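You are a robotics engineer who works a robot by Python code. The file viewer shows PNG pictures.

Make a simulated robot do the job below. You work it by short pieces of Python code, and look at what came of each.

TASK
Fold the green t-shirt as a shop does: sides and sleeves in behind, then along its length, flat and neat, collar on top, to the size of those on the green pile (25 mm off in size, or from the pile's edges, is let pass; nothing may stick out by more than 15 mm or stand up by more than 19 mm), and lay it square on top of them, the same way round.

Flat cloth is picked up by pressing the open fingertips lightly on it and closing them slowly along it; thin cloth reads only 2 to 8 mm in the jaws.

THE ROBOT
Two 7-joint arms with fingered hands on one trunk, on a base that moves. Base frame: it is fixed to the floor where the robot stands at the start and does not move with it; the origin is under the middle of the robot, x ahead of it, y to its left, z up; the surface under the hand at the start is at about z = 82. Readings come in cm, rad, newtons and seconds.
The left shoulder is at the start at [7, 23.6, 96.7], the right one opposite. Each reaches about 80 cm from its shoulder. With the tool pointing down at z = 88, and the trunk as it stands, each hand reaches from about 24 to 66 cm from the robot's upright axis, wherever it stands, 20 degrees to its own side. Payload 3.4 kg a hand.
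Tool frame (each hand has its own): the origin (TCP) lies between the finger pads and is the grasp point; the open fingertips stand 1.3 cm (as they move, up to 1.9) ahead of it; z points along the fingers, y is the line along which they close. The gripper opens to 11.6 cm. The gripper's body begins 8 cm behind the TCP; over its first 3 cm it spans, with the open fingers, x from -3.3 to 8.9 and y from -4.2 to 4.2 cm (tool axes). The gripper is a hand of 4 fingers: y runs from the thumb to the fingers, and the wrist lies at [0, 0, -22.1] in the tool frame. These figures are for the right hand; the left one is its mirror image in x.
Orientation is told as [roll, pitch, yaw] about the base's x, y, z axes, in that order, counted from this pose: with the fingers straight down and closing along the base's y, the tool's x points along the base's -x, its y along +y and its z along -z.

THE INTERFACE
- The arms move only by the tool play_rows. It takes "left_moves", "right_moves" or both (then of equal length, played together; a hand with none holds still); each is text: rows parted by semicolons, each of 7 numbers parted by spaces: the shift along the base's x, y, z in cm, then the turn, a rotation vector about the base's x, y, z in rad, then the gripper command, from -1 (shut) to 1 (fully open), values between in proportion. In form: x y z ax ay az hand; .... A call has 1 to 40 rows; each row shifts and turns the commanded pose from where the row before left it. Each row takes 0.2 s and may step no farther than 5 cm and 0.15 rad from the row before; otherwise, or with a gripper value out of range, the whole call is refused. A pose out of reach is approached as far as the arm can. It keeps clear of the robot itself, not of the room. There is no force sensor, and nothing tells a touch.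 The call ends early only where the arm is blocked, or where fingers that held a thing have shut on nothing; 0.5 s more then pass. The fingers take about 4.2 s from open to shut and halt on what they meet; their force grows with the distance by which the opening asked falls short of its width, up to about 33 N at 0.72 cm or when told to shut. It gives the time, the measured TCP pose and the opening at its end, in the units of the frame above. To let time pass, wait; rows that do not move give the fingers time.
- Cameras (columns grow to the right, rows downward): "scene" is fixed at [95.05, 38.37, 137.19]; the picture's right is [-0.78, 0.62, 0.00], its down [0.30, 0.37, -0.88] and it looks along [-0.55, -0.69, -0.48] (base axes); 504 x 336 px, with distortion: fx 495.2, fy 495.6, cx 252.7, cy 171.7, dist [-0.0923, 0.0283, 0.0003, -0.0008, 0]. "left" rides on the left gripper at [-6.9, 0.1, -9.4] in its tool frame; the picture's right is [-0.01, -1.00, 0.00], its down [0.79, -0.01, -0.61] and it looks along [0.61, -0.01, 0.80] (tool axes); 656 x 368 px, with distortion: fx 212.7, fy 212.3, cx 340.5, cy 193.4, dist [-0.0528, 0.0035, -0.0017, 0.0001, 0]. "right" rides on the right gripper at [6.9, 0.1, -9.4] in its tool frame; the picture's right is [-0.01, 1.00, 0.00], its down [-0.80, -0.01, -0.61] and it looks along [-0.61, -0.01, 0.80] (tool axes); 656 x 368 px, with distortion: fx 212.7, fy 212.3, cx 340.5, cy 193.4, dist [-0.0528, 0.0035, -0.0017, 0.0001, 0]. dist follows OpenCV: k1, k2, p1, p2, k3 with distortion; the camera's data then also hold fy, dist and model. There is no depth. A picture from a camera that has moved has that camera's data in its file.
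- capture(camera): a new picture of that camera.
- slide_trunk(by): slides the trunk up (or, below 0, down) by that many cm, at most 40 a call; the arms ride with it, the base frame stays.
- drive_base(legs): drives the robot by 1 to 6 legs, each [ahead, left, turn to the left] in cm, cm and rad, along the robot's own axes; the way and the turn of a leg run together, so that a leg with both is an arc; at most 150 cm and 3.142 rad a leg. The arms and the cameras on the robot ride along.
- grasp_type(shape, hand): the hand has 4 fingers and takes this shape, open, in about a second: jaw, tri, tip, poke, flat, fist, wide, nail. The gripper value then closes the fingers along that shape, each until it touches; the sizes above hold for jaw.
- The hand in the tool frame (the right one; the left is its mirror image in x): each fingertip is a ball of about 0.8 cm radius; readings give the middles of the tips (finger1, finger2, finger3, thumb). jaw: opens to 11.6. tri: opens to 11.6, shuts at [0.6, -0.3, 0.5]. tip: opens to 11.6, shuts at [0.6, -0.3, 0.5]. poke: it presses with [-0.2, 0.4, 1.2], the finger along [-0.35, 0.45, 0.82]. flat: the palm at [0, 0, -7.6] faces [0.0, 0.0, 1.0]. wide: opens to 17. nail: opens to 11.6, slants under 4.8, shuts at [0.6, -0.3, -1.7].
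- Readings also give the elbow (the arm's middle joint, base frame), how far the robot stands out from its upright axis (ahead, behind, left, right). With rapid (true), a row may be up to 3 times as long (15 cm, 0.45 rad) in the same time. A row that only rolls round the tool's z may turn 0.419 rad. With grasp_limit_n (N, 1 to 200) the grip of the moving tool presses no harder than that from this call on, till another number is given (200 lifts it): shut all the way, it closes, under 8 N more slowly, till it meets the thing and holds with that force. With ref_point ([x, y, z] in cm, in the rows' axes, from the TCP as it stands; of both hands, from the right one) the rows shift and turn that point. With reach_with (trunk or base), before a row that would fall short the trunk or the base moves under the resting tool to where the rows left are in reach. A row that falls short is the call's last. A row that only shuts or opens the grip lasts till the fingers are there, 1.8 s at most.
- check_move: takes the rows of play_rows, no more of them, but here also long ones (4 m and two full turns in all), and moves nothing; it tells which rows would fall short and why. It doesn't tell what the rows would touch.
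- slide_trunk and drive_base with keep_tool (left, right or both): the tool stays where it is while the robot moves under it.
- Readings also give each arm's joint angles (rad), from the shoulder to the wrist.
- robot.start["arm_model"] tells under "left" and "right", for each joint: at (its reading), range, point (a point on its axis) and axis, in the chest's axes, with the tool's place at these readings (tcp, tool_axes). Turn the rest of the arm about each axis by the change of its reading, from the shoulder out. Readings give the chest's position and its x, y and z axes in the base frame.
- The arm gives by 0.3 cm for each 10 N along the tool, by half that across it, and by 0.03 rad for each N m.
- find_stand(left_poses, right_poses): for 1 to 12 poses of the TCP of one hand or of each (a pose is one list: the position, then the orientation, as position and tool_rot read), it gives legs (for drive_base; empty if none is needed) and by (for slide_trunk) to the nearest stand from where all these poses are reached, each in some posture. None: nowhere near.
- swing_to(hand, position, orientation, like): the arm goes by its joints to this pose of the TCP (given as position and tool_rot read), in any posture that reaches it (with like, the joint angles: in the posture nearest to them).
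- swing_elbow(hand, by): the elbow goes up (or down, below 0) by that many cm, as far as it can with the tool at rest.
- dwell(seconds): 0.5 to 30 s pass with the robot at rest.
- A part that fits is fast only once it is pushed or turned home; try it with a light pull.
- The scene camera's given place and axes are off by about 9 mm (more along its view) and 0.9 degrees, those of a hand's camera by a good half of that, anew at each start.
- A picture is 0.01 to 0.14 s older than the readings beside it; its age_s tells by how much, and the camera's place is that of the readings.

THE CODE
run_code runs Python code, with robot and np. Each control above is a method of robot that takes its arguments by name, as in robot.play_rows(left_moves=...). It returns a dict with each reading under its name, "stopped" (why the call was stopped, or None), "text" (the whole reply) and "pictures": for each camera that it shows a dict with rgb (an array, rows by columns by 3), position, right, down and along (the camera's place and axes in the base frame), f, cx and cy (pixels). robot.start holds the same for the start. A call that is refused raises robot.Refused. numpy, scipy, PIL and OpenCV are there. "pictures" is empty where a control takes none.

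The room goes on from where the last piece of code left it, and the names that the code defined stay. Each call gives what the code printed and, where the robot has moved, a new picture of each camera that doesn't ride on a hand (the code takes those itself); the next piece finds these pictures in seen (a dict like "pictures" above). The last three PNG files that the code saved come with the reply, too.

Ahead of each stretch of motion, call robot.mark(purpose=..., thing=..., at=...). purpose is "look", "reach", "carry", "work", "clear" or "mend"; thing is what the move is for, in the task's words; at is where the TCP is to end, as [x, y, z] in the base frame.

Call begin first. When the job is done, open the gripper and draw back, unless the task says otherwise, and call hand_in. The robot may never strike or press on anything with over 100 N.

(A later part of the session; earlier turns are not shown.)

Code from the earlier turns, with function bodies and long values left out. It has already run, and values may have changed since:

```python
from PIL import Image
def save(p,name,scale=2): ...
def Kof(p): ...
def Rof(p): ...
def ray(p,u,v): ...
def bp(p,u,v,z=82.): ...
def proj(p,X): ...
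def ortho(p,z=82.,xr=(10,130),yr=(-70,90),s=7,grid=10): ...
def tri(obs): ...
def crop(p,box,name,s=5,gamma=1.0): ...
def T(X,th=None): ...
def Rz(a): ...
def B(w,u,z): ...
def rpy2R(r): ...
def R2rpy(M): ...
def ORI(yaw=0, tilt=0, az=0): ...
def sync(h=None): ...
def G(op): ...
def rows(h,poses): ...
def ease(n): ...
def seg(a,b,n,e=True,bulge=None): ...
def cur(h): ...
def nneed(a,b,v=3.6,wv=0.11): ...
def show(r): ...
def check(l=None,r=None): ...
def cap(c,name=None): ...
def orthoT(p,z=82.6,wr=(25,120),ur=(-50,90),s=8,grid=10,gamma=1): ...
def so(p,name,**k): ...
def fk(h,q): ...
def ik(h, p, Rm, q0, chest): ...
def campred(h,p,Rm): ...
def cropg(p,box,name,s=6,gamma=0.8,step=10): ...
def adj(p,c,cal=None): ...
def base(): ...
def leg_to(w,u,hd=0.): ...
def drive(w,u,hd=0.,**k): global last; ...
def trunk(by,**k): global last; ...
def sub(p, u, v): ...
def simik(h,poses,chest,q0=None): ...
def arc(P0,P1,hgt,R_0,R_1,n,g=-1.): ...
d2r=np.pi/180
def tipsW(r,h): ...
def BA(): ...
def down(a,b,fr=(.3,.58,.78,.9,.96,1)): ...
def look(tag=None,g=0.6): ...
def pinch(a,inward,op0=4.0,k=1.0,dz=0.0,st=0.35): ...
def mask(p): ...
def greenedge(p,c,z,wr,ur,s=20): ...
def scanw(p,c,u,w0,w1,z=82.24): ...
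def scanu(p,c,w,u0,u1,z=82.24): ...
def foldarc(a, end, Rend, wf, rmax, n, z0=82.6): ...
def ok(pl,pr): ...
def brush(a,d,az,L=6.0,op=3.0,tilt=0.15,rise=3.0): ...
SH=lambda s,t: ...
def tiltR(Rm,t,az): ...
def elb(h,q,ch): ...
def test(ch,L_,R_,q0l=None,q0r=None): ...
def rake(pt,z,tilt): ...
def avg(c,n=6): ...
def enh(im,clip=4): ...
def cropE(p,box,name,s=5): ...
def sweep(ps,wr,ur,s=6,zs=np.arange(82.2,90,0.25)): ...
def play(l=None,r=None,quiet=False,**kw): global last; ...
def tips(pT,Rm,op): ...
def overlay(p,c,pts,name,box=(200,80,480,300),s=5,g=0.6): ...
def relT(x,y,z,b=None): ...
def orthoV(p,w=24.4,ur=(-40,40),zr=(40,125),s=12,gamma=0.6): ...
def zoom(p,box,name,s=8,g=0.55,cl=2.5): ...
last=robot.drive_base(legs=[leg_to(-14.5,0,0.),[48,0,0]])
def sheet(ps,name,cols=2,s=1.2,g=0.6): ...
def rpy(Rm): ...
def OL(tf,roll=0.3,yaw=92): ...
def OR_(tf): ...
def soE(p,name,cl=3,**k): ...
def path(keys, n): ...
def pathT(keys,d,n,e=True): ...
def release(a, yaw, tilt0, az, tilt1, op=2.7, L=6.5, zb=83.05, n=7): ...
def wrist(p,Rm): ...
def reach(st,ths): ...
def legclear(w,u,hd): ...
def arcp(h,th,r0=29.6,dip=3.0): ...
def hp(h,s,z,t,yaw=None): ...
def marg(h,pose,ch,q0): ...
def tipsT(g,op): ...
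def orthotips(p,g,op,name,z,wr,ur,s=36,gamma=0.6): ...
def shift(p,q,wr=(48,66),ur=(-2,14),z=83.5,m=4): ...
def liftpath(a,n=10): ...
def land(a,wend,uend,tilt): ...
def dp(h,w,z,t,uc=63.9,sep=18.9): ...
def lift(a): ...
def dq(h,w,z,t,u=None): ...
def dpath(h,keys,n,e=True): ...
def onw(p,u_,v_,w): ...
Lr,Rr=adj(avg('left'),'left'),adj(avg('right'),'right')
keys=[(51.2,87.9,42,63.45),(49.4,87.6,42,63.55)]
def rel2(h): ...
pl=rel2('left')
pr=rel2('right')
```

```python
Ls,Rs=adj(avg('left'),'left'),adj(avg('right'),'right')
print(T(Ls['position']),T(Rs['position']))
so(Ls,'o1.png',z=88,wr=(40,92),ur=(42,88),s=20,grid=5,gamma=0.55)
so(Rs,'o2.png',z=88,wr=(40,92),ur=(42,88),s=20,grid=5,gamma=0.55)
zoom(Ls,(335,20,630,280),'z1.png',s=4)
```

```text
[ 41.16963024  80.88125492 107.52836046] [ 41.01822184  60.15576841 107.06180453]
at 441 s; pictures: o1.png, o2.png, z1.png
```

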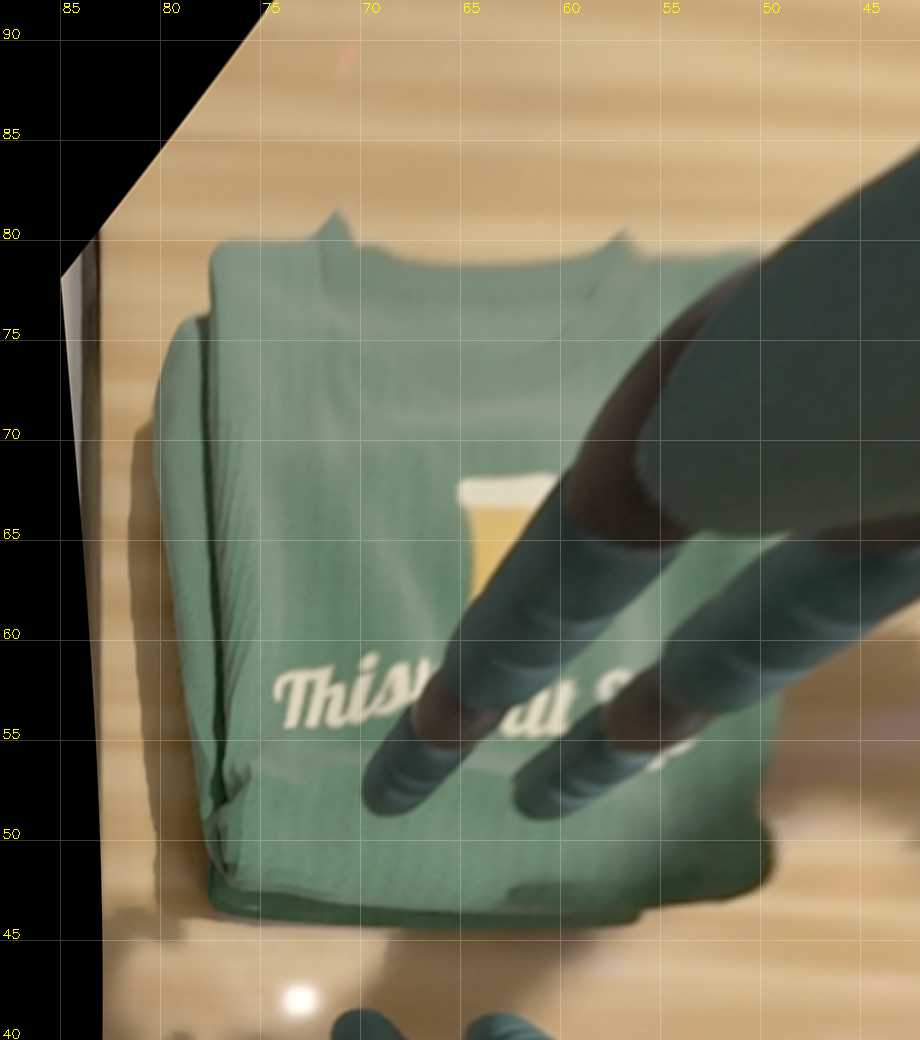

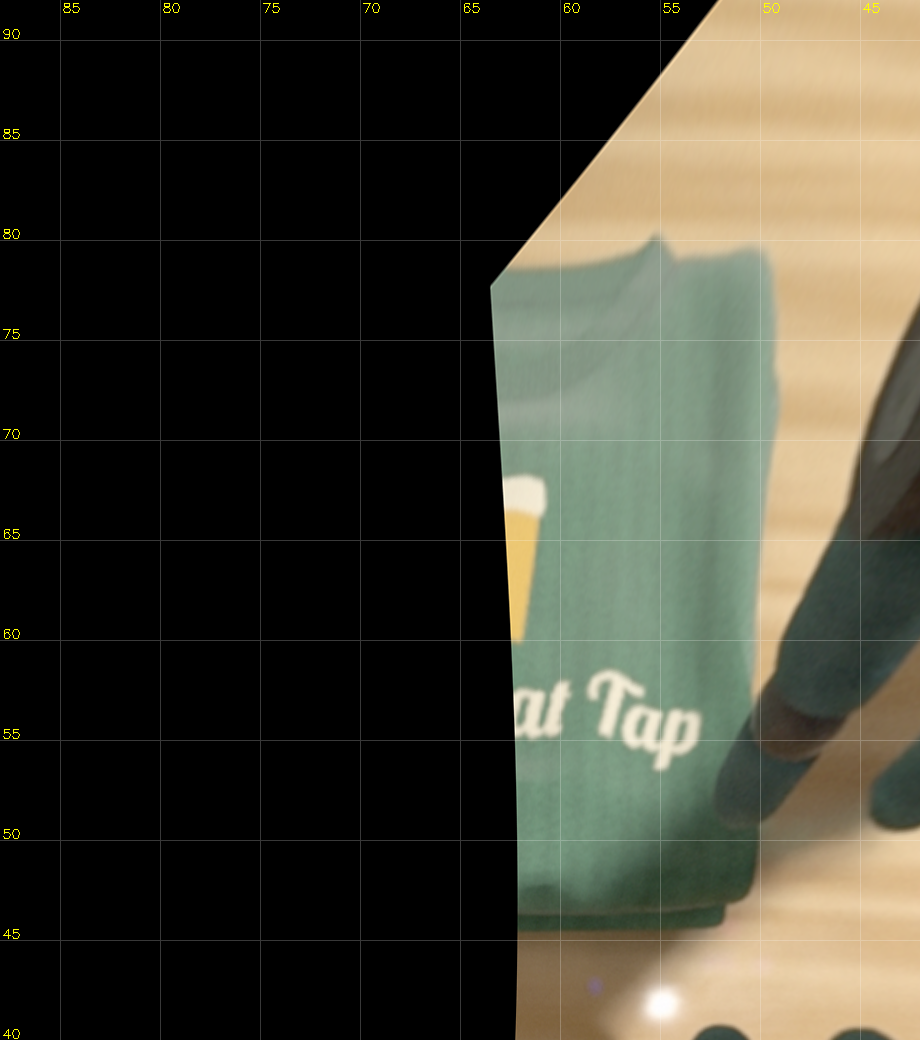

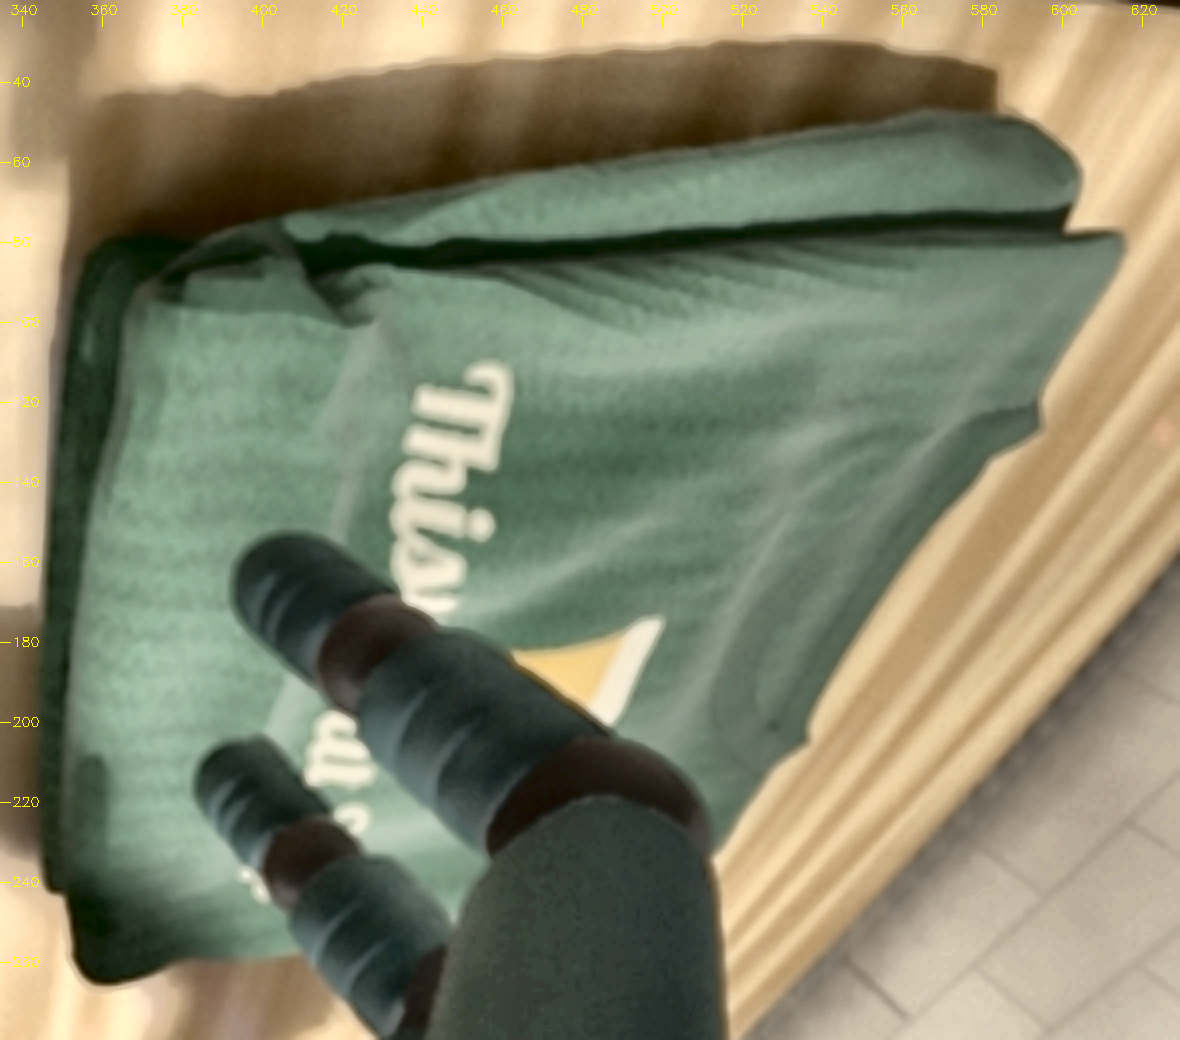

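```python
zoom(Lr,(440,0,656,80),'z1.png',s=6,cl=2)
zoom(Ls,(0,0,656,60),'z2.png',s=2,cl=2)
S3=(33,30,122.7,0.5)
RT=ORI(0,13*d2r,-np.pi/2)
test(S3,[((74,75.2,95),RT),((74,75.2,88.3),RT),((74,71.5,88.3),RT),((65,75,88.3),RT),((65,71.5,88.3),RT)],[((72,45,95),ORI(np.pi)),((73,48,88),ORI(np.pi))],last['left_joint angles'],last['right_joint angles'])
```

```text
stand (33, 30, 122.7, 0.5)
   left (74, 75.2, 95) err 0.0 [ 1.36  0.52 -1.37  0.98 -1.55  1.56 -1.63] elb [ 44.  76. 118.]
   left (74, 75.2, 88.3) err 0.0 [ 1.26  0.46 -1.4   0.87 -1.58  1.44 -1.71] elb [ 45.  74. 115.]
   left (74, 71.5, 88.3) err 0.0 [ 1.24  0.49 -1.41  1.02 -1.59  1.42 -1.57] elb [ 44.  75. 115.]
   left (65, 75, 88.3) err 0.0 [ 1.18  0.86 -1.41  1.43 -1.58  1.39 -1.53] elb [ 35.  79. 115.]
   left (65, 71.5, 88.3) err 0.0 [ 1.17  0.85 -1.42  1.54 -1.6   1.38 -1.42] elb [ 35.  79. 115.]
   right (72, 45, 95) err 0.0 [ 1.26  0.5  -1.42  1.85 -1.83  1.65  0.25] elb [ 77.  15. 116.]
   right (73, 48, 88) err 0.0 [ 1.18  0.38 -1.5   1.62 -1.93  1.51  0.17] elb [ 75.  18. 113.]
at 441 s; pictures: z1.png, z2.png
```

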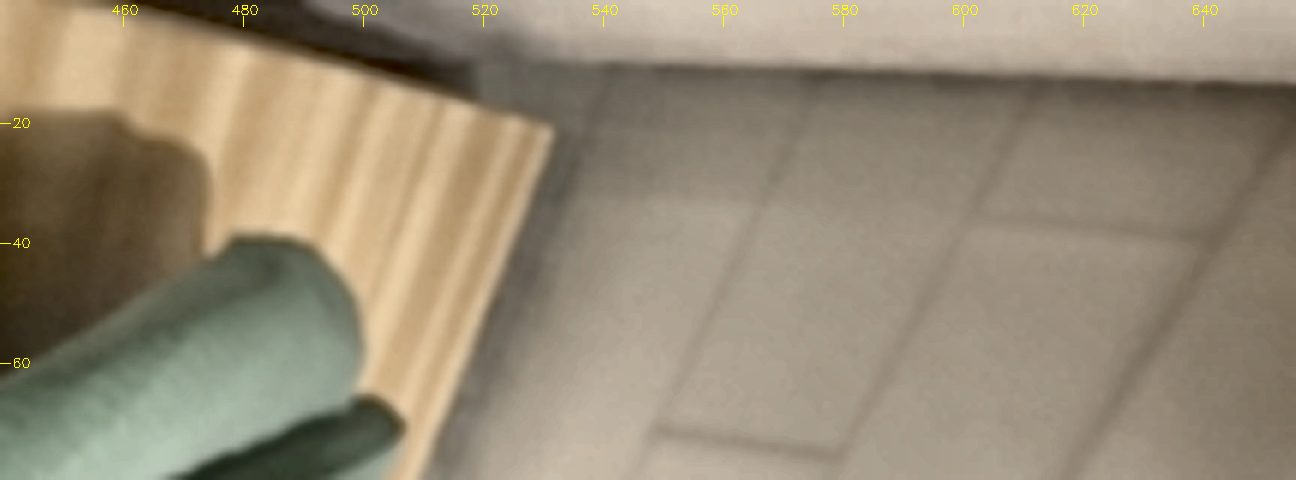

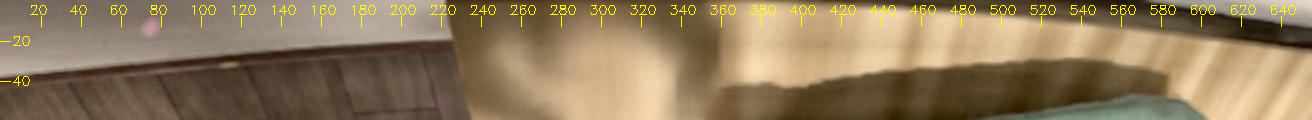

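```python
print('table corner',T(bp(Lr,531.5,21,82.05)).round(1))
for uv in((535,9.5),(590,11),(650,13.5)): print(onw(Lr,*uv,115),onw(Lr,*uv,117))
for uv in((20,38.5),(100,33),(200,26)): print('floor',T(bp(Ls,*uv,0)).round(1))
print('table edge',T(bp(Ls,600,16.5,82.05)).round(1))
```

```text
table corner [113.5  83.5  82. ]
[115.   85.6  81.6] [117.   85.8  81.2]
[115.   85.6  91. ] [117.   85.7  90.9]
[115.   85.5  99.5] [117.   85.7  99.6]
floor [-55.2  85.6   0. ]
floor [-26.9  84.9   0. ]
floor [ 9.1 84.7  0. ]
table edge [80.4 83.7 82. ]
at 441 s; pictures: none, as the robot has not moved
```

```python
def viaBase(pose,st):
    # pose wanted at stand st -> pose to take now so that the ride brings it there
    w0,u0,h0=base(); p=T(pose[0]); v=Rz(-st[2])@np.array([p[0]-st[0],p[1]-st[1],0]); q=Rz(h0)@v+[w0,u0,p[2]]
    return (B(*q),Rz(h0-st[2])@pose[1],pose[2])
S3=(33,29.5,0.5)
hL=(B(73.5,73.8,96),ORI(0,8*d2r,-np.pi/2),1.0); hR=(B(73.5,47,96),ORI(np.pi),G(4.6))
vL,vR=viaBase(hL,S3),viaBase(hR,S3); print(T(vL[0]).round(1),T(vR[0]).round(1))
a=cur('left'); b=cur('right'); n=max(nneed(a,vL),nneed(b,vR))+2
pl=seg(a,vL,n); pr=seg(b,vR,n)
ch=(*base()[:2],122.7,base()[2])
for h,pp in(('left',pl),('right',pr)):
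    for (q,e),x in list(zip(simik(h,pp,ch),pp))[::4]: print(h,T(x[0]).round(1),'%.1f'%e,q.round(2),elb(h,q,ch).round(0), 'cam',T(x[0]+x[1]@np.array([-8.9 if h=='left' else 8.9,0,-9.4])).round(1))
ok(pl,pr)
```

```text
[57.3 72.9 96. ] [59.1 46.2 96. ]
left [44.2 73.  97.9] 0.0 [ 1.32  1.23 -1.39  2.01 -1.7   1.35  0.14] [  9.  77. 120.] cam [ 43.   82.  107.1]
left [47.4 73.  97.5] 0.0 [ 1.33  1.09 -1.4   1.84 -1.65  1.38 -0.25] [ 13.  77. 120.] cam [ 49.3  81.8 106.8]
left [51.6 73.  96.8] 0.0 [ 1.36  0.89 -1.41  1.58 -1.6   1.44 -0.77] [ 19.  76. 119.] cam [ 57.4  79.8 106.2]
left [55.5 72.9 96.3] 0.0 [ 1.39  0.68 -1.43  1.3  -1.58  1.51 -1.27] [ 24.  75. 119.] cam [ 63.7  76.6 105.6]
right [43.9 53.8 97.9] 0.0 [ 1.45 -0.12 -1.58  1.6  -1.83  1.72 -0.79] [ 57.  29. 120.] cam [ 42.6  62.8 107.2]
right [47.5 52.  97.5] 0.0 [ 1.42  0.01 -1.54  1.65 -1.83  1.73 -0.53] [ 60.  27. 119.] cam [ 49.7  60.4 107. ]
right [52.4 49.5 96.8] 0.0 [ 1.36  0.19 -1.49  1.69 -1.82  1.71 -0.21] [ 62.  22. 117.] cam [ 58.5  55.6 106.6]
right [56.9 47.3 96.3] 0.0 [ 1.32  0.35 -1.43  1.71 -1.81  1.68  0.06] [ 64.  18. 117.] cam [ 65.3  49.8 105.8]
at 441 s; pictures: scene
```

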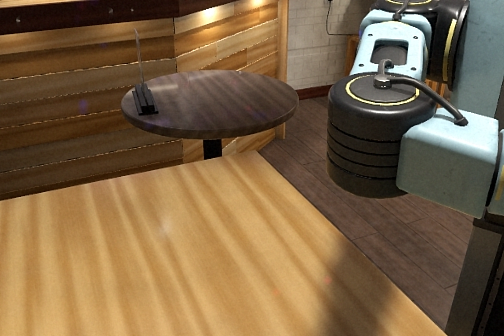

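```python
robot.mark(purpose='mend',thing='side fold of the green t-shirt that sticks out',at=[float(v) for v in hL[0]])
play(pl,pr)
Lt,Rt=adj(avg('left'),'left'),adj(avg('right'),'right')
drive(*S3)
l,r,s=look()
```

```text
t 444.5 stopped None base [25.69, 20.34, 0.313] chest z 122.76
  left T [57.29 72.89 96.07] cmd [57.34 72.94 96.  ] rot [-0.147, 0.002, -0.19] open 11.59 q [1.393, 0.565, -1.412, 1.141, -1.59, 1.553, -1.51] elb [ 26.  73. 119.]
  right T [58.91 46.18 96.12] cmd [59.08 46.2  96.  ] rot [0.002, -0.005, 2.951] open 4.66 q [1.293, 0.422, -1.391, 1.719, -1.81, 1.669, 0.194] elb [ 64.  16. 116.]
t 446.4 stopped None base [38.57, 20.21, 0.244] chest z 122.76
  left T [73.71 73.78 95.98] cmd [73.71 73.78 95.98] rot [-0.147, 0.004, -0.257] open 11.59 q [1.393, 0.565, -1.412, 1.14, -1.588, 1.553, -1.511] elb [ 43.  76. 119.]
  right T [73.59 47.06 96.03] cmd [73.59 47.06 96.03] rot [0.002, -0.005, 2.887] open 4.66 q [1.293, 0.421, -1.391, 1.717, -1.81, 1.669, 0.192] elb [ 76.  17. 116.]
base T [32.313 29.189  0.496]
at 446 s; pictures: scene, left.png, right.png, scene.png
```

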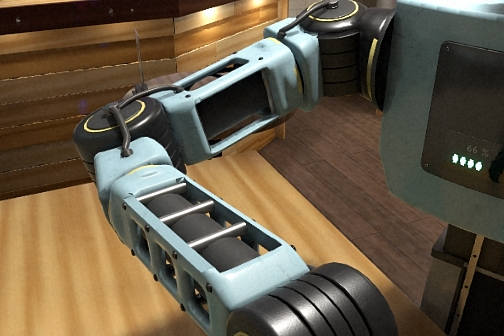

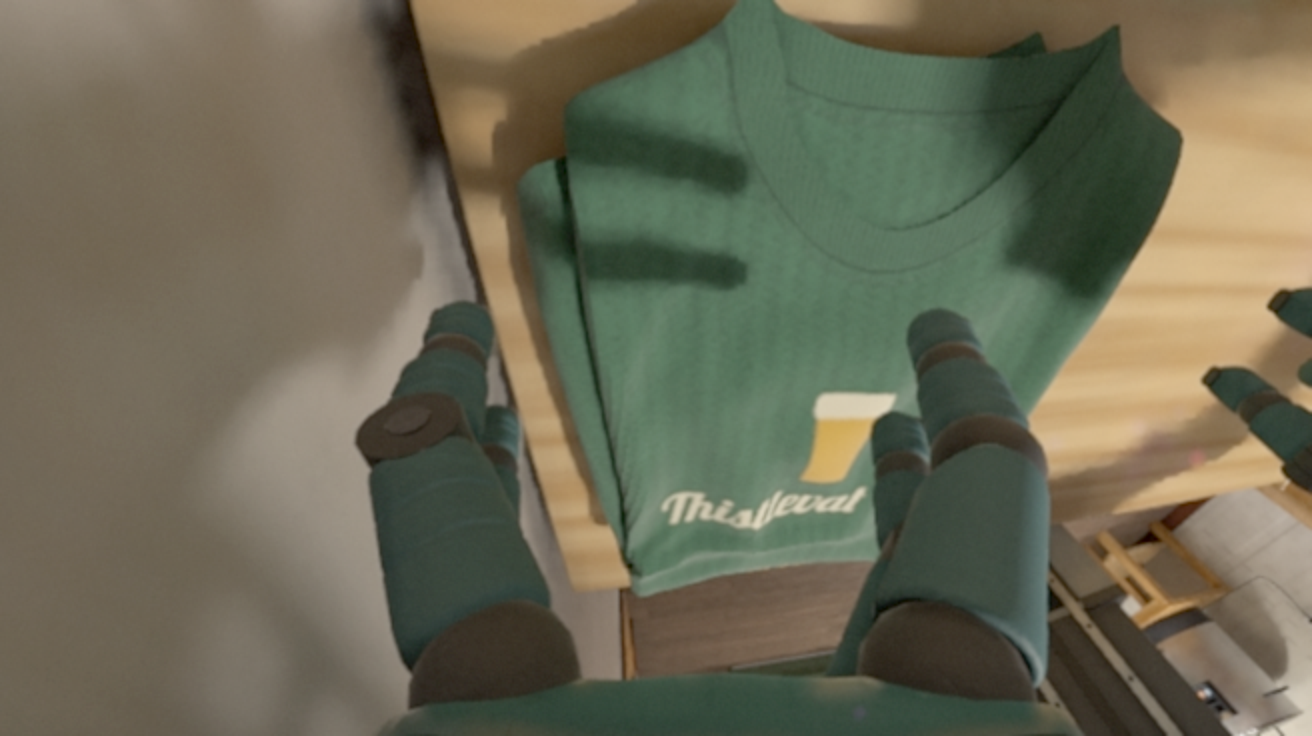

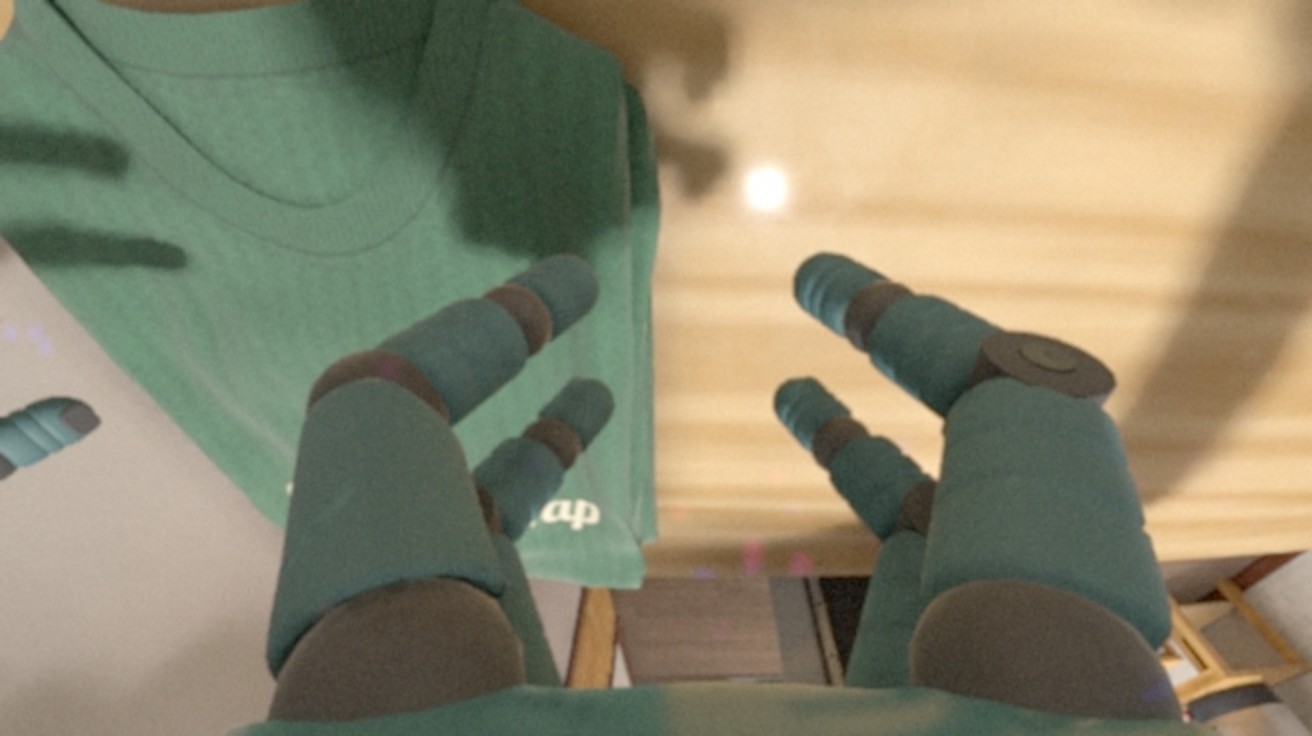

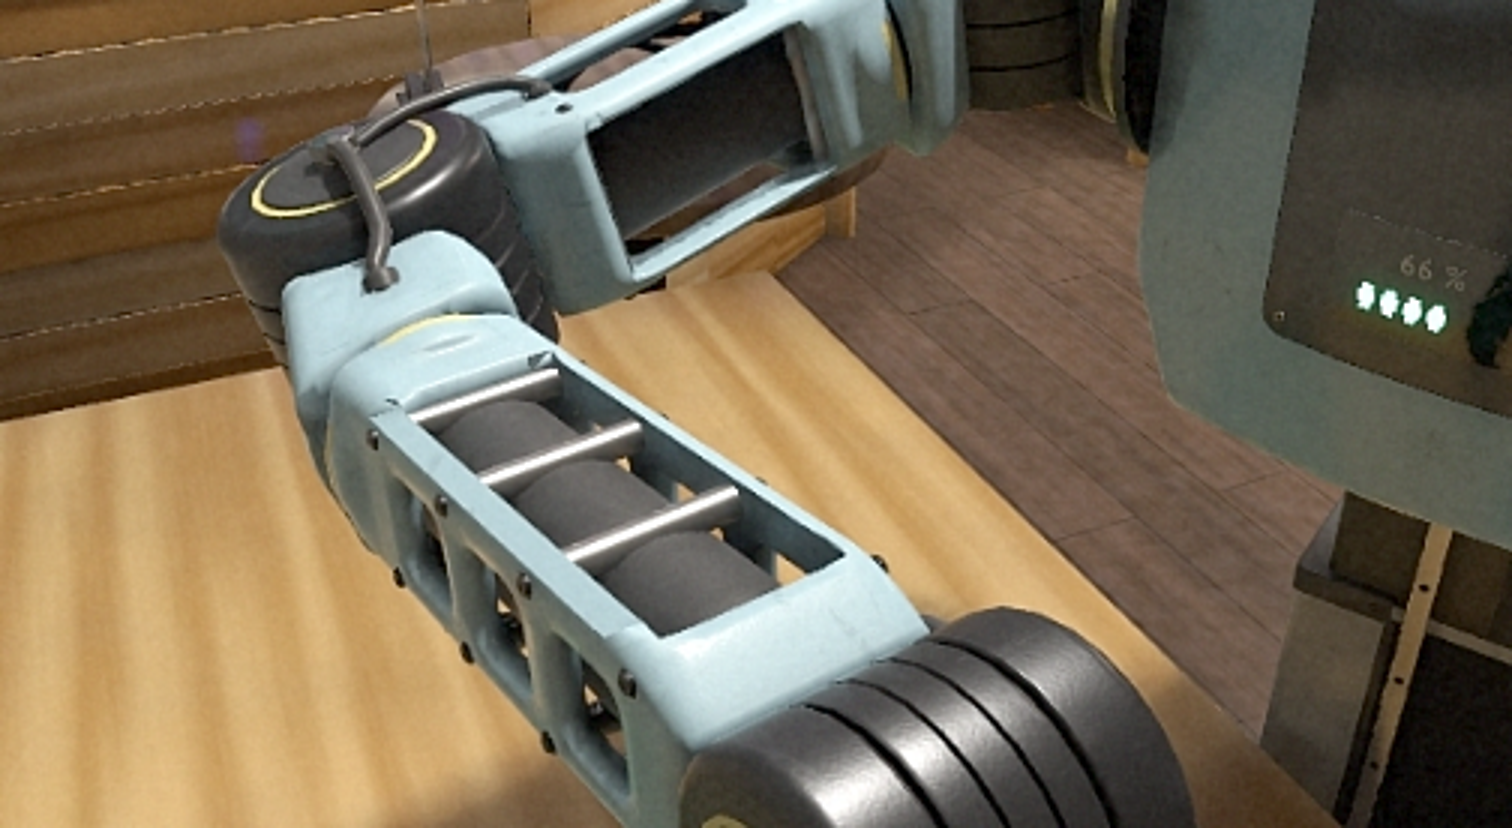

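```python
Lu,Ru=adj(avg('left'),'left'),adj(avg('right'),'right')
print([T(p['position']).round(1) for p in(Lt,Lu,Rt,Ru)])
so(Lu,'o1.png',z=87.3,wr=(42,88),ur=(44,86),s=24,grid=2,gamma=0.55)
so(Ru,'o2.png',z=87.0,wr=(42,88),ur=(42,72),s=24,grid=2,gamma=0.55)
a=np.vstack([(255*(p['rgb']/255.)**0.6).astype('u1') for p in(Lt,Rt)]); Image.fromarray(a).resize((1312,1472),Image.BICUBIC).save('o3.png')
```

```text
[array([ 64.9,  75.4, 105.7]), array([ 81.5,  75.8, 105.6]), array([ 65. ,  46.8, 105.3]), array([ 79.8,  47.3, 105.2])]
at 446 s; pictures: o1.png, o2.png, o3.png
```

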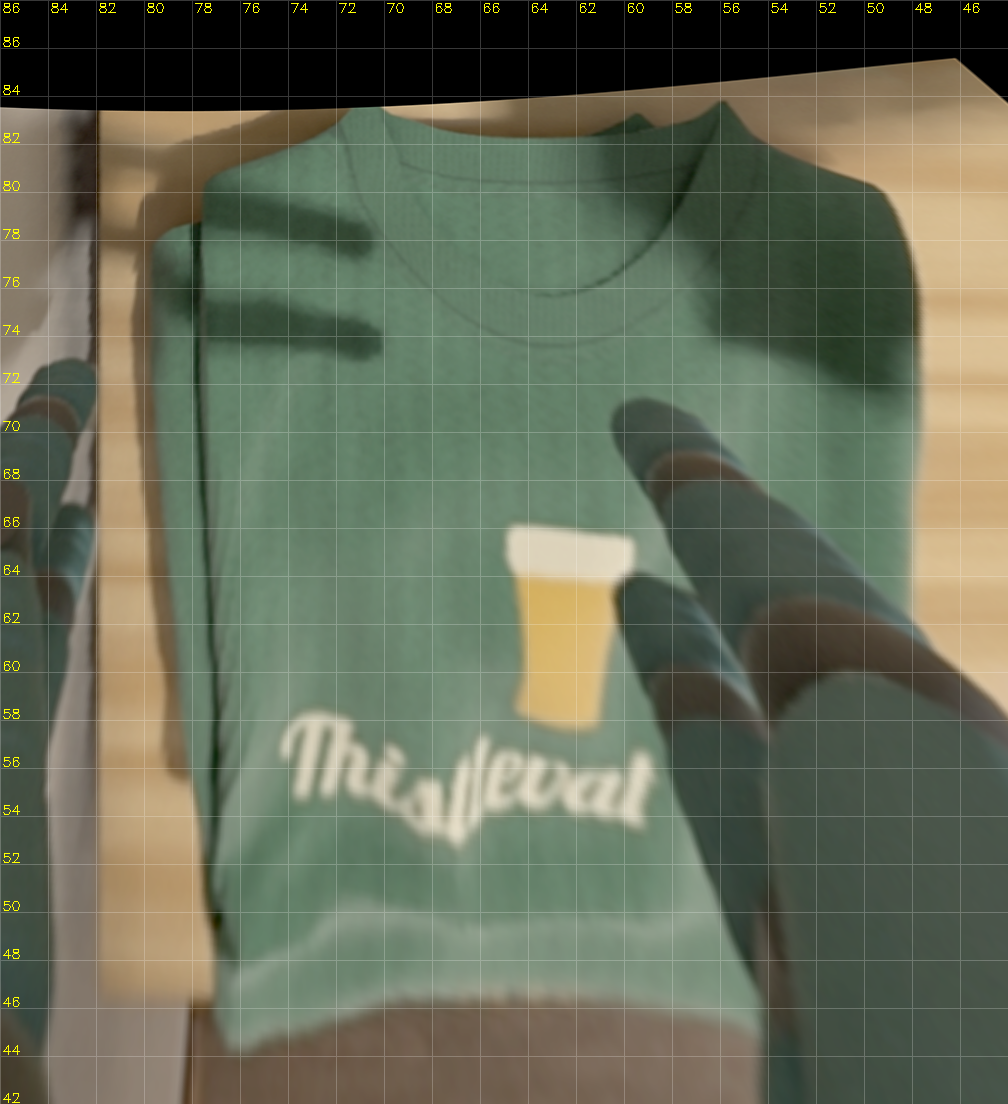

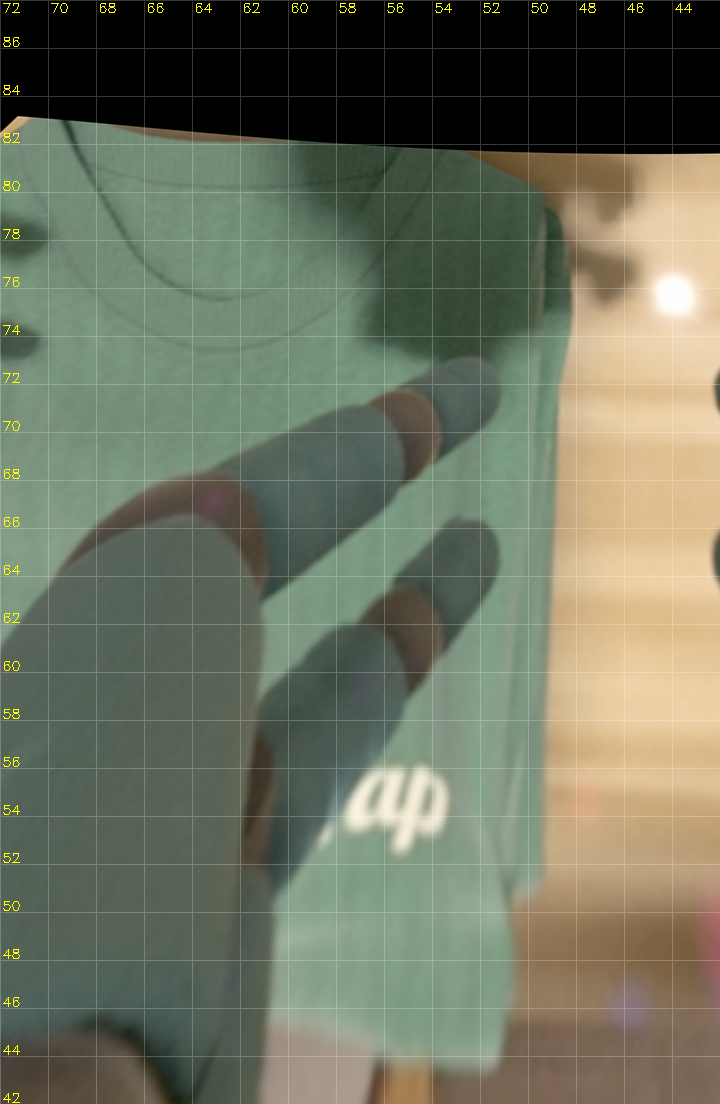

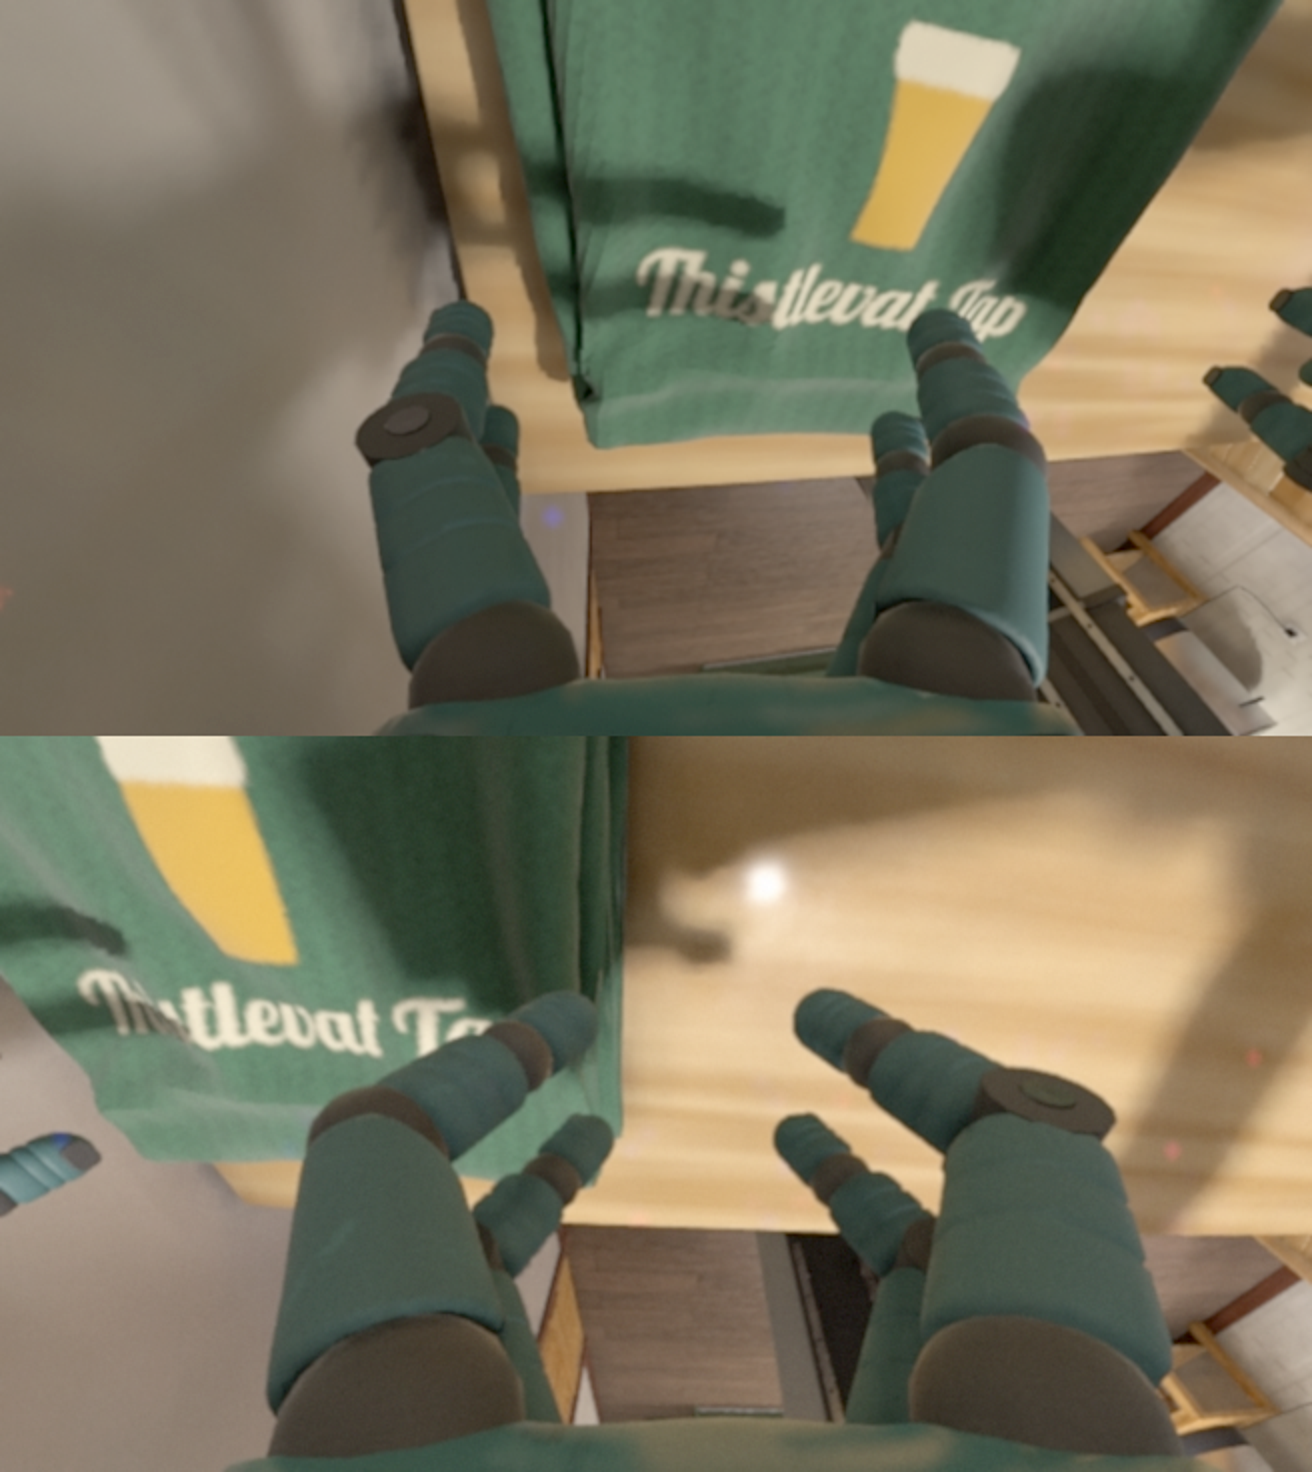

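```python
def px(p,w,u,z): 
    a=proj(p,B(w,u,z)); return (p,float(a[0]),float(a[1]))
def sweep(w,u,views,half=1.3,zs=np.arange(85,91,0.1)):
    sc=[]
    for z in zs:
        P=[]
        for p in views:
            im=orthoT(p,z=z,wr=(w-half,w+half),ur=(u-half,u+half),s=8,grid=0).astype('f4').mean(2)
            im-=im.mean(); P.append(im/(np.linalg.norm(im)+1e-6))
        sc.append(np.mean([(P[i]*P[j]).sum() for i in range(len(P)) for j in range(i)]))
    i=int(np.argmax(sc)); return round(zs[i],1),round(float(sc[i]),2)
for n,w,u,V in (('T',56.5,73,[Lu,Lt,Ls]),('hi',56.5,70.5,[Lu,Lt,Ls]),('s',56,68.5,[Lu,Lt]),('tl',56,66.5,[Lu,Lt,Rt]),('ev',56,64,[Lu,Lt,Rt]),('at',56,61,[Lu,Lt,Rt,Rs]),('Ta',56.5,57,[Lt,Rt,Rs]),('ap',55.5,54.5,[Lt,Ru,Rs]),('foot',59.5,63,[Lu,Lt,Rt]),('foamL',66,65.3,[Lu,Lt,Ls]),('foamR',66,61.3,[Lu,Lt,Rs]),('neck',75,63,[Lu,Ru]),('backneck',80.3,63,[Lu,Ru]),('neckL',78,68.5,[Lu,Ru])):
    print(n,w,u,sweep(w,u,V))
for n,o in (('tipR',[px(Lu,83.8,55.9,87.3),px(Ls,80.4,56.8,88),px(Rs,80.3,55.2,88)]),('tipL',[px(Lu,84.2,70.8,87.3),px(Ls,81.5,71.1,88)]),('shL',[px(Lu,80.5,77.3,87.3),px(Ls,79.7,77.2,88)]),('shR',[px(Lu,80.2,49.5,87.3),px(Ru,79.9,49.4,87),px(Rs,79.4,49.9,88)]),
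            ('rollEnd',[px(Lu,78.5,78.7,87.3),px(Ls,76,78.6,88)]),('noseL',[px(Lu,44.3,76.1,87.3),px(Ls,47.8,76.2,88)]),('noseR',[px(Ru,43.4,51.5,87),px(Rs,47.2,50.7,88)]),('noseM',[px(Lu,46.5,63,87.3),px(Ls,47.3,63,88)])):
    X,e=tri(o); print(n,T(X).round(1),np.abs(e).max())
```

```text
T 56.5 73 (np.float64(87.8), 0.75)
hi 56.5 70.5 (np.float64(88.0), 0.49)
s 56 68.5 (np.float64(90.1), 0.69)
tl 56 66.5 (np.float64(88.8), 0.65)
ev 56 64 (np.float64(87.9), 0.9)
at 56 61 (np.float64(88.2), 0.74)
Ta 56.5 57 (np.float64(88.5), 0.23)
ap 55.5 54.5 (np.float64(87.7), 0.83)
foot 59.5 63 (np.float64(88.6), 0.96)
foamL 66 65.3 (np.float64(88.7), 0.96)
foamR 66 61.3 (np.float64(88.7), 0.88)
neck 75 63 (np.float64(86.8), 0.7)
backneck 80.3 63 (np.float64(86.1), 0.85)
neckL 78 68.5 (np.float64(88.5), 0.42)
tipR [83.9 54.7 86.2] 0.3
tipL [84.3 70.5 86.6] 1.4
shL [80.5 77.2 87.6] 1.1
shR [80.1 49.5 87.5] 3.6
rollEnd [78.4 78.6 86.7] 2.3
noseL [47.5 76.2 88.8] 2.0
noseR [46.9 51.1 88.8] 0.0
noseM [47.3 63.2 87.9] 1.6
at 446 s; pictures: none, as the robot has not moved
```

```python
zoom(Ru,(270,10,350,150),'z1.png',s=8)
zoom(Lu,(245,35,320,150),'z2.png',s=9)
zoom(Rt,(250,0,330,130),'z3.png',s=8)
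```

```text
at 446 s; pictures: z1.png, z2.png, z3.png
```

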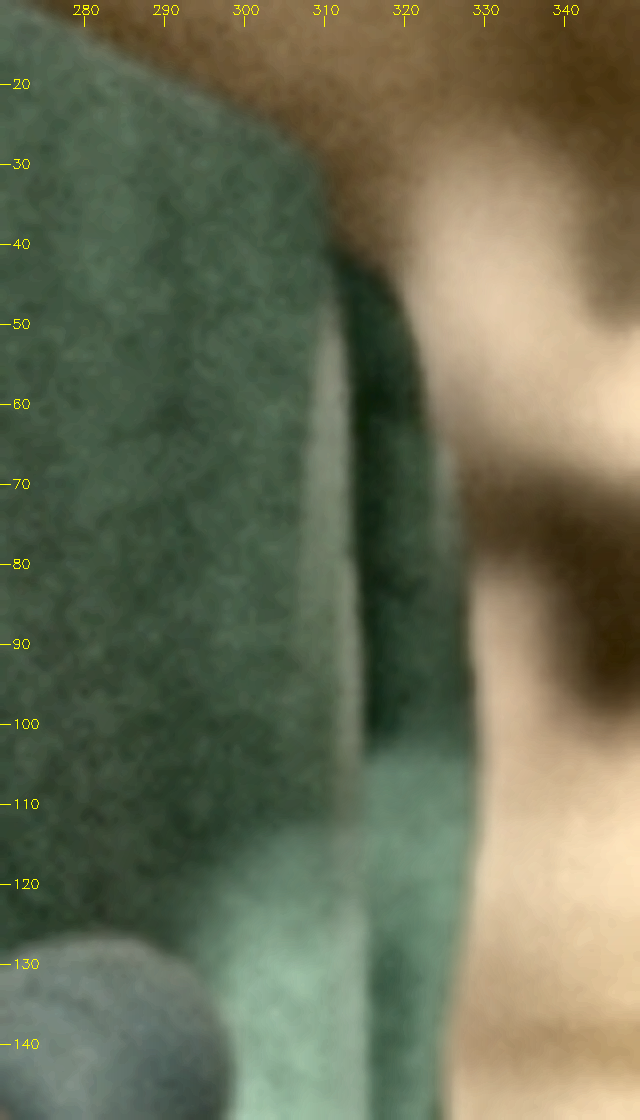

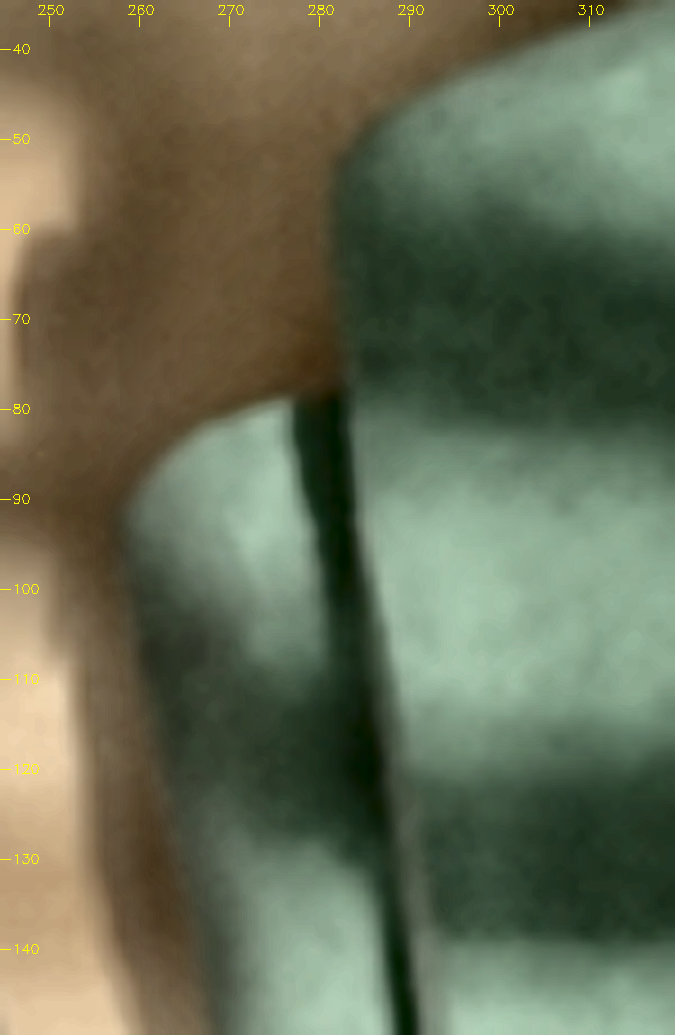

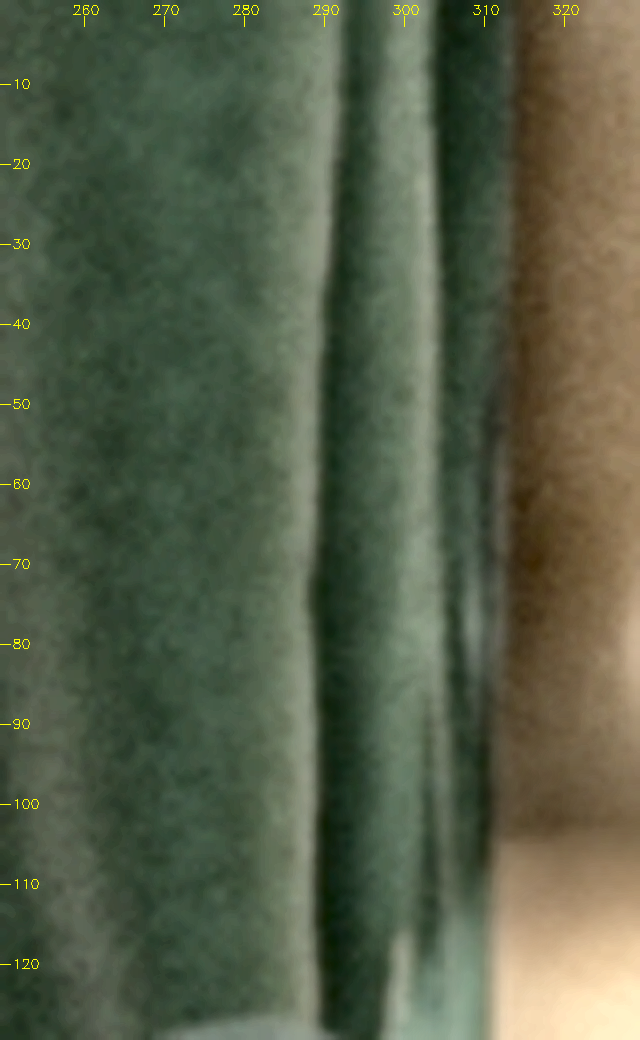

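```python
def tipP(h,w,u,z,t,op):
    sg=1 if h=='left' else -1; t*=d2r
    Rm=ORI(0 if h=='left' else np.pi,t,-sg*np.pi/2); y=op/2+0.8
    return (B(w,u-sg*(y*np.cos(t)-0.5*np.sin(t)),z+y*np.sin(t)+0.5*np.cos(t)),Rm,G(op))
aL=tipP('left',74.3,81.3,86.3,10,11.6); aR=tipP('right',75.3,46.6,86.5,33,6.0)
pl=down(cur('left'),aL,fr=(.15,.33,.52,.7,.84,.94,1)); pr=down(cur('right'),aR,fr=(.15,.33,.52,.7,.84,.94,1))
kl=[(80.7,86.3,10.5,11),(80,86.3,11,10.3),(79.3,86.3,11.5,9.7),(78.7,86.35,12,9.1),(78.2,86.55,12.5,8.7),(77.8,86.75,13,8.4)]
kr=[47.2,47.9,48.6,49.2,49.6,49.9]
p2l=[tipP('left',74.3,*k) for k in kl]; p2r=[tipP('right',75.3,u_,86.65,33,6.0) for u_ in kr]
for x in (aL,p2l[-1]): print(T(x[0]).round(1),'wrist',T(x[0]-22.1*x[1][:,2]).round(1),[t.round(1) for t in tipsT(x,(x[2]+1)*5.8)])
for x in (aR,p2r[-1]): print(T(x[0]).round(1),[t.round(1) for t in tipsT(x,6)])
ok(pl+p2l,pr+p2r)
play(pl,pr); l,r,s=look()
```

```text
[74.3 74.9 87.9] wrist [ 74.3  78.7 109.7] [array([72.4, 81.3, 86.3]), array([72.4, 68.3, 88.6]), array([76.2, 81.3, 86.3]), array([76.2, 68.3, 88.6])]
[74.3 73.  88.4] wrist [ 74.3  78.  109.9] [array([72.4, 77.8, 86.8]), array([72.4, 68.1, 89. ]), array([76.2, 77.8, 86.8]), array([76.2, 68.1, 89. ])]
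[75.3 49.5 89. ] [array([77.2, 46.6, 86.5]), array([77.2, 53. , 90.6]), array([73.4, 46.6, 86.5]), array([73.4, 53. , 90.6])]
[75.3 52.8 89.1] [array([77.2, 49.9, 86.6]), array([77.2, 56.3, 90.8]), array([73.4, 49.9, 86.6]), array([73.4, 56.3, 90.8])]
Traceback (most recent call last):
  File "code192", line 13, in <module>
    play(pl,pr); l,r,s=look()
    ~~~~^^^^^^^
  File "code55", line 7, in play
    res=robot.play_rows(**a,**kw); last=res
Refused: row 3 steps farther than a row can; nothing moved
at 446 s; pictures: scene
```

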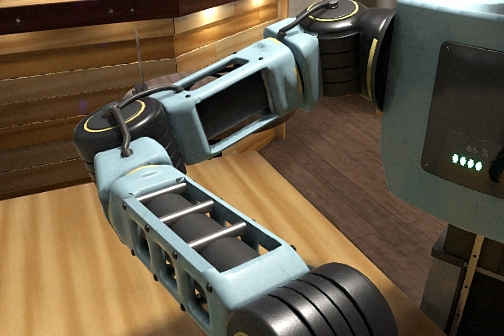

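```python
fr=(.1,.23,.38,.53,.68,.8,.9,.96,1)
pl=down(cur('left'),aL,fr=fr); pr=down(cur('right'),aR,fr=fr)
robot.mark(purpose='mend',thing='side folds of the green t-shirt that stick out',at=[float(v) for v in p2l[-1][0]])
play(pl,pr); l,r,s=look()
```

```text
t 449.4 stopped None base [38.59, 20.21, 0.244] chest z 122.76
  left T [74.15 74.94 88.01] cmd [74.3  74.89 87.94] rot [-0.176, 0.002, -0.246] open 11.59 q [1.271, 0.475, -1.435, 0.915, -1.604, 1.417, -1.653] elb [ 44.  74. 116.]
  right T [75.19 49.55 89.11] cmd [75.3  49.51 88.99] rot [-0.572, -0.003, 2.89] open 5.98 q [0.963, 0.721, -1.349, 1.888, -2.091, 0.953, 0.066] elb [ 74.   7. 110.]
at 449 s; pictures: scene, left.png, right.png, scene.png
```

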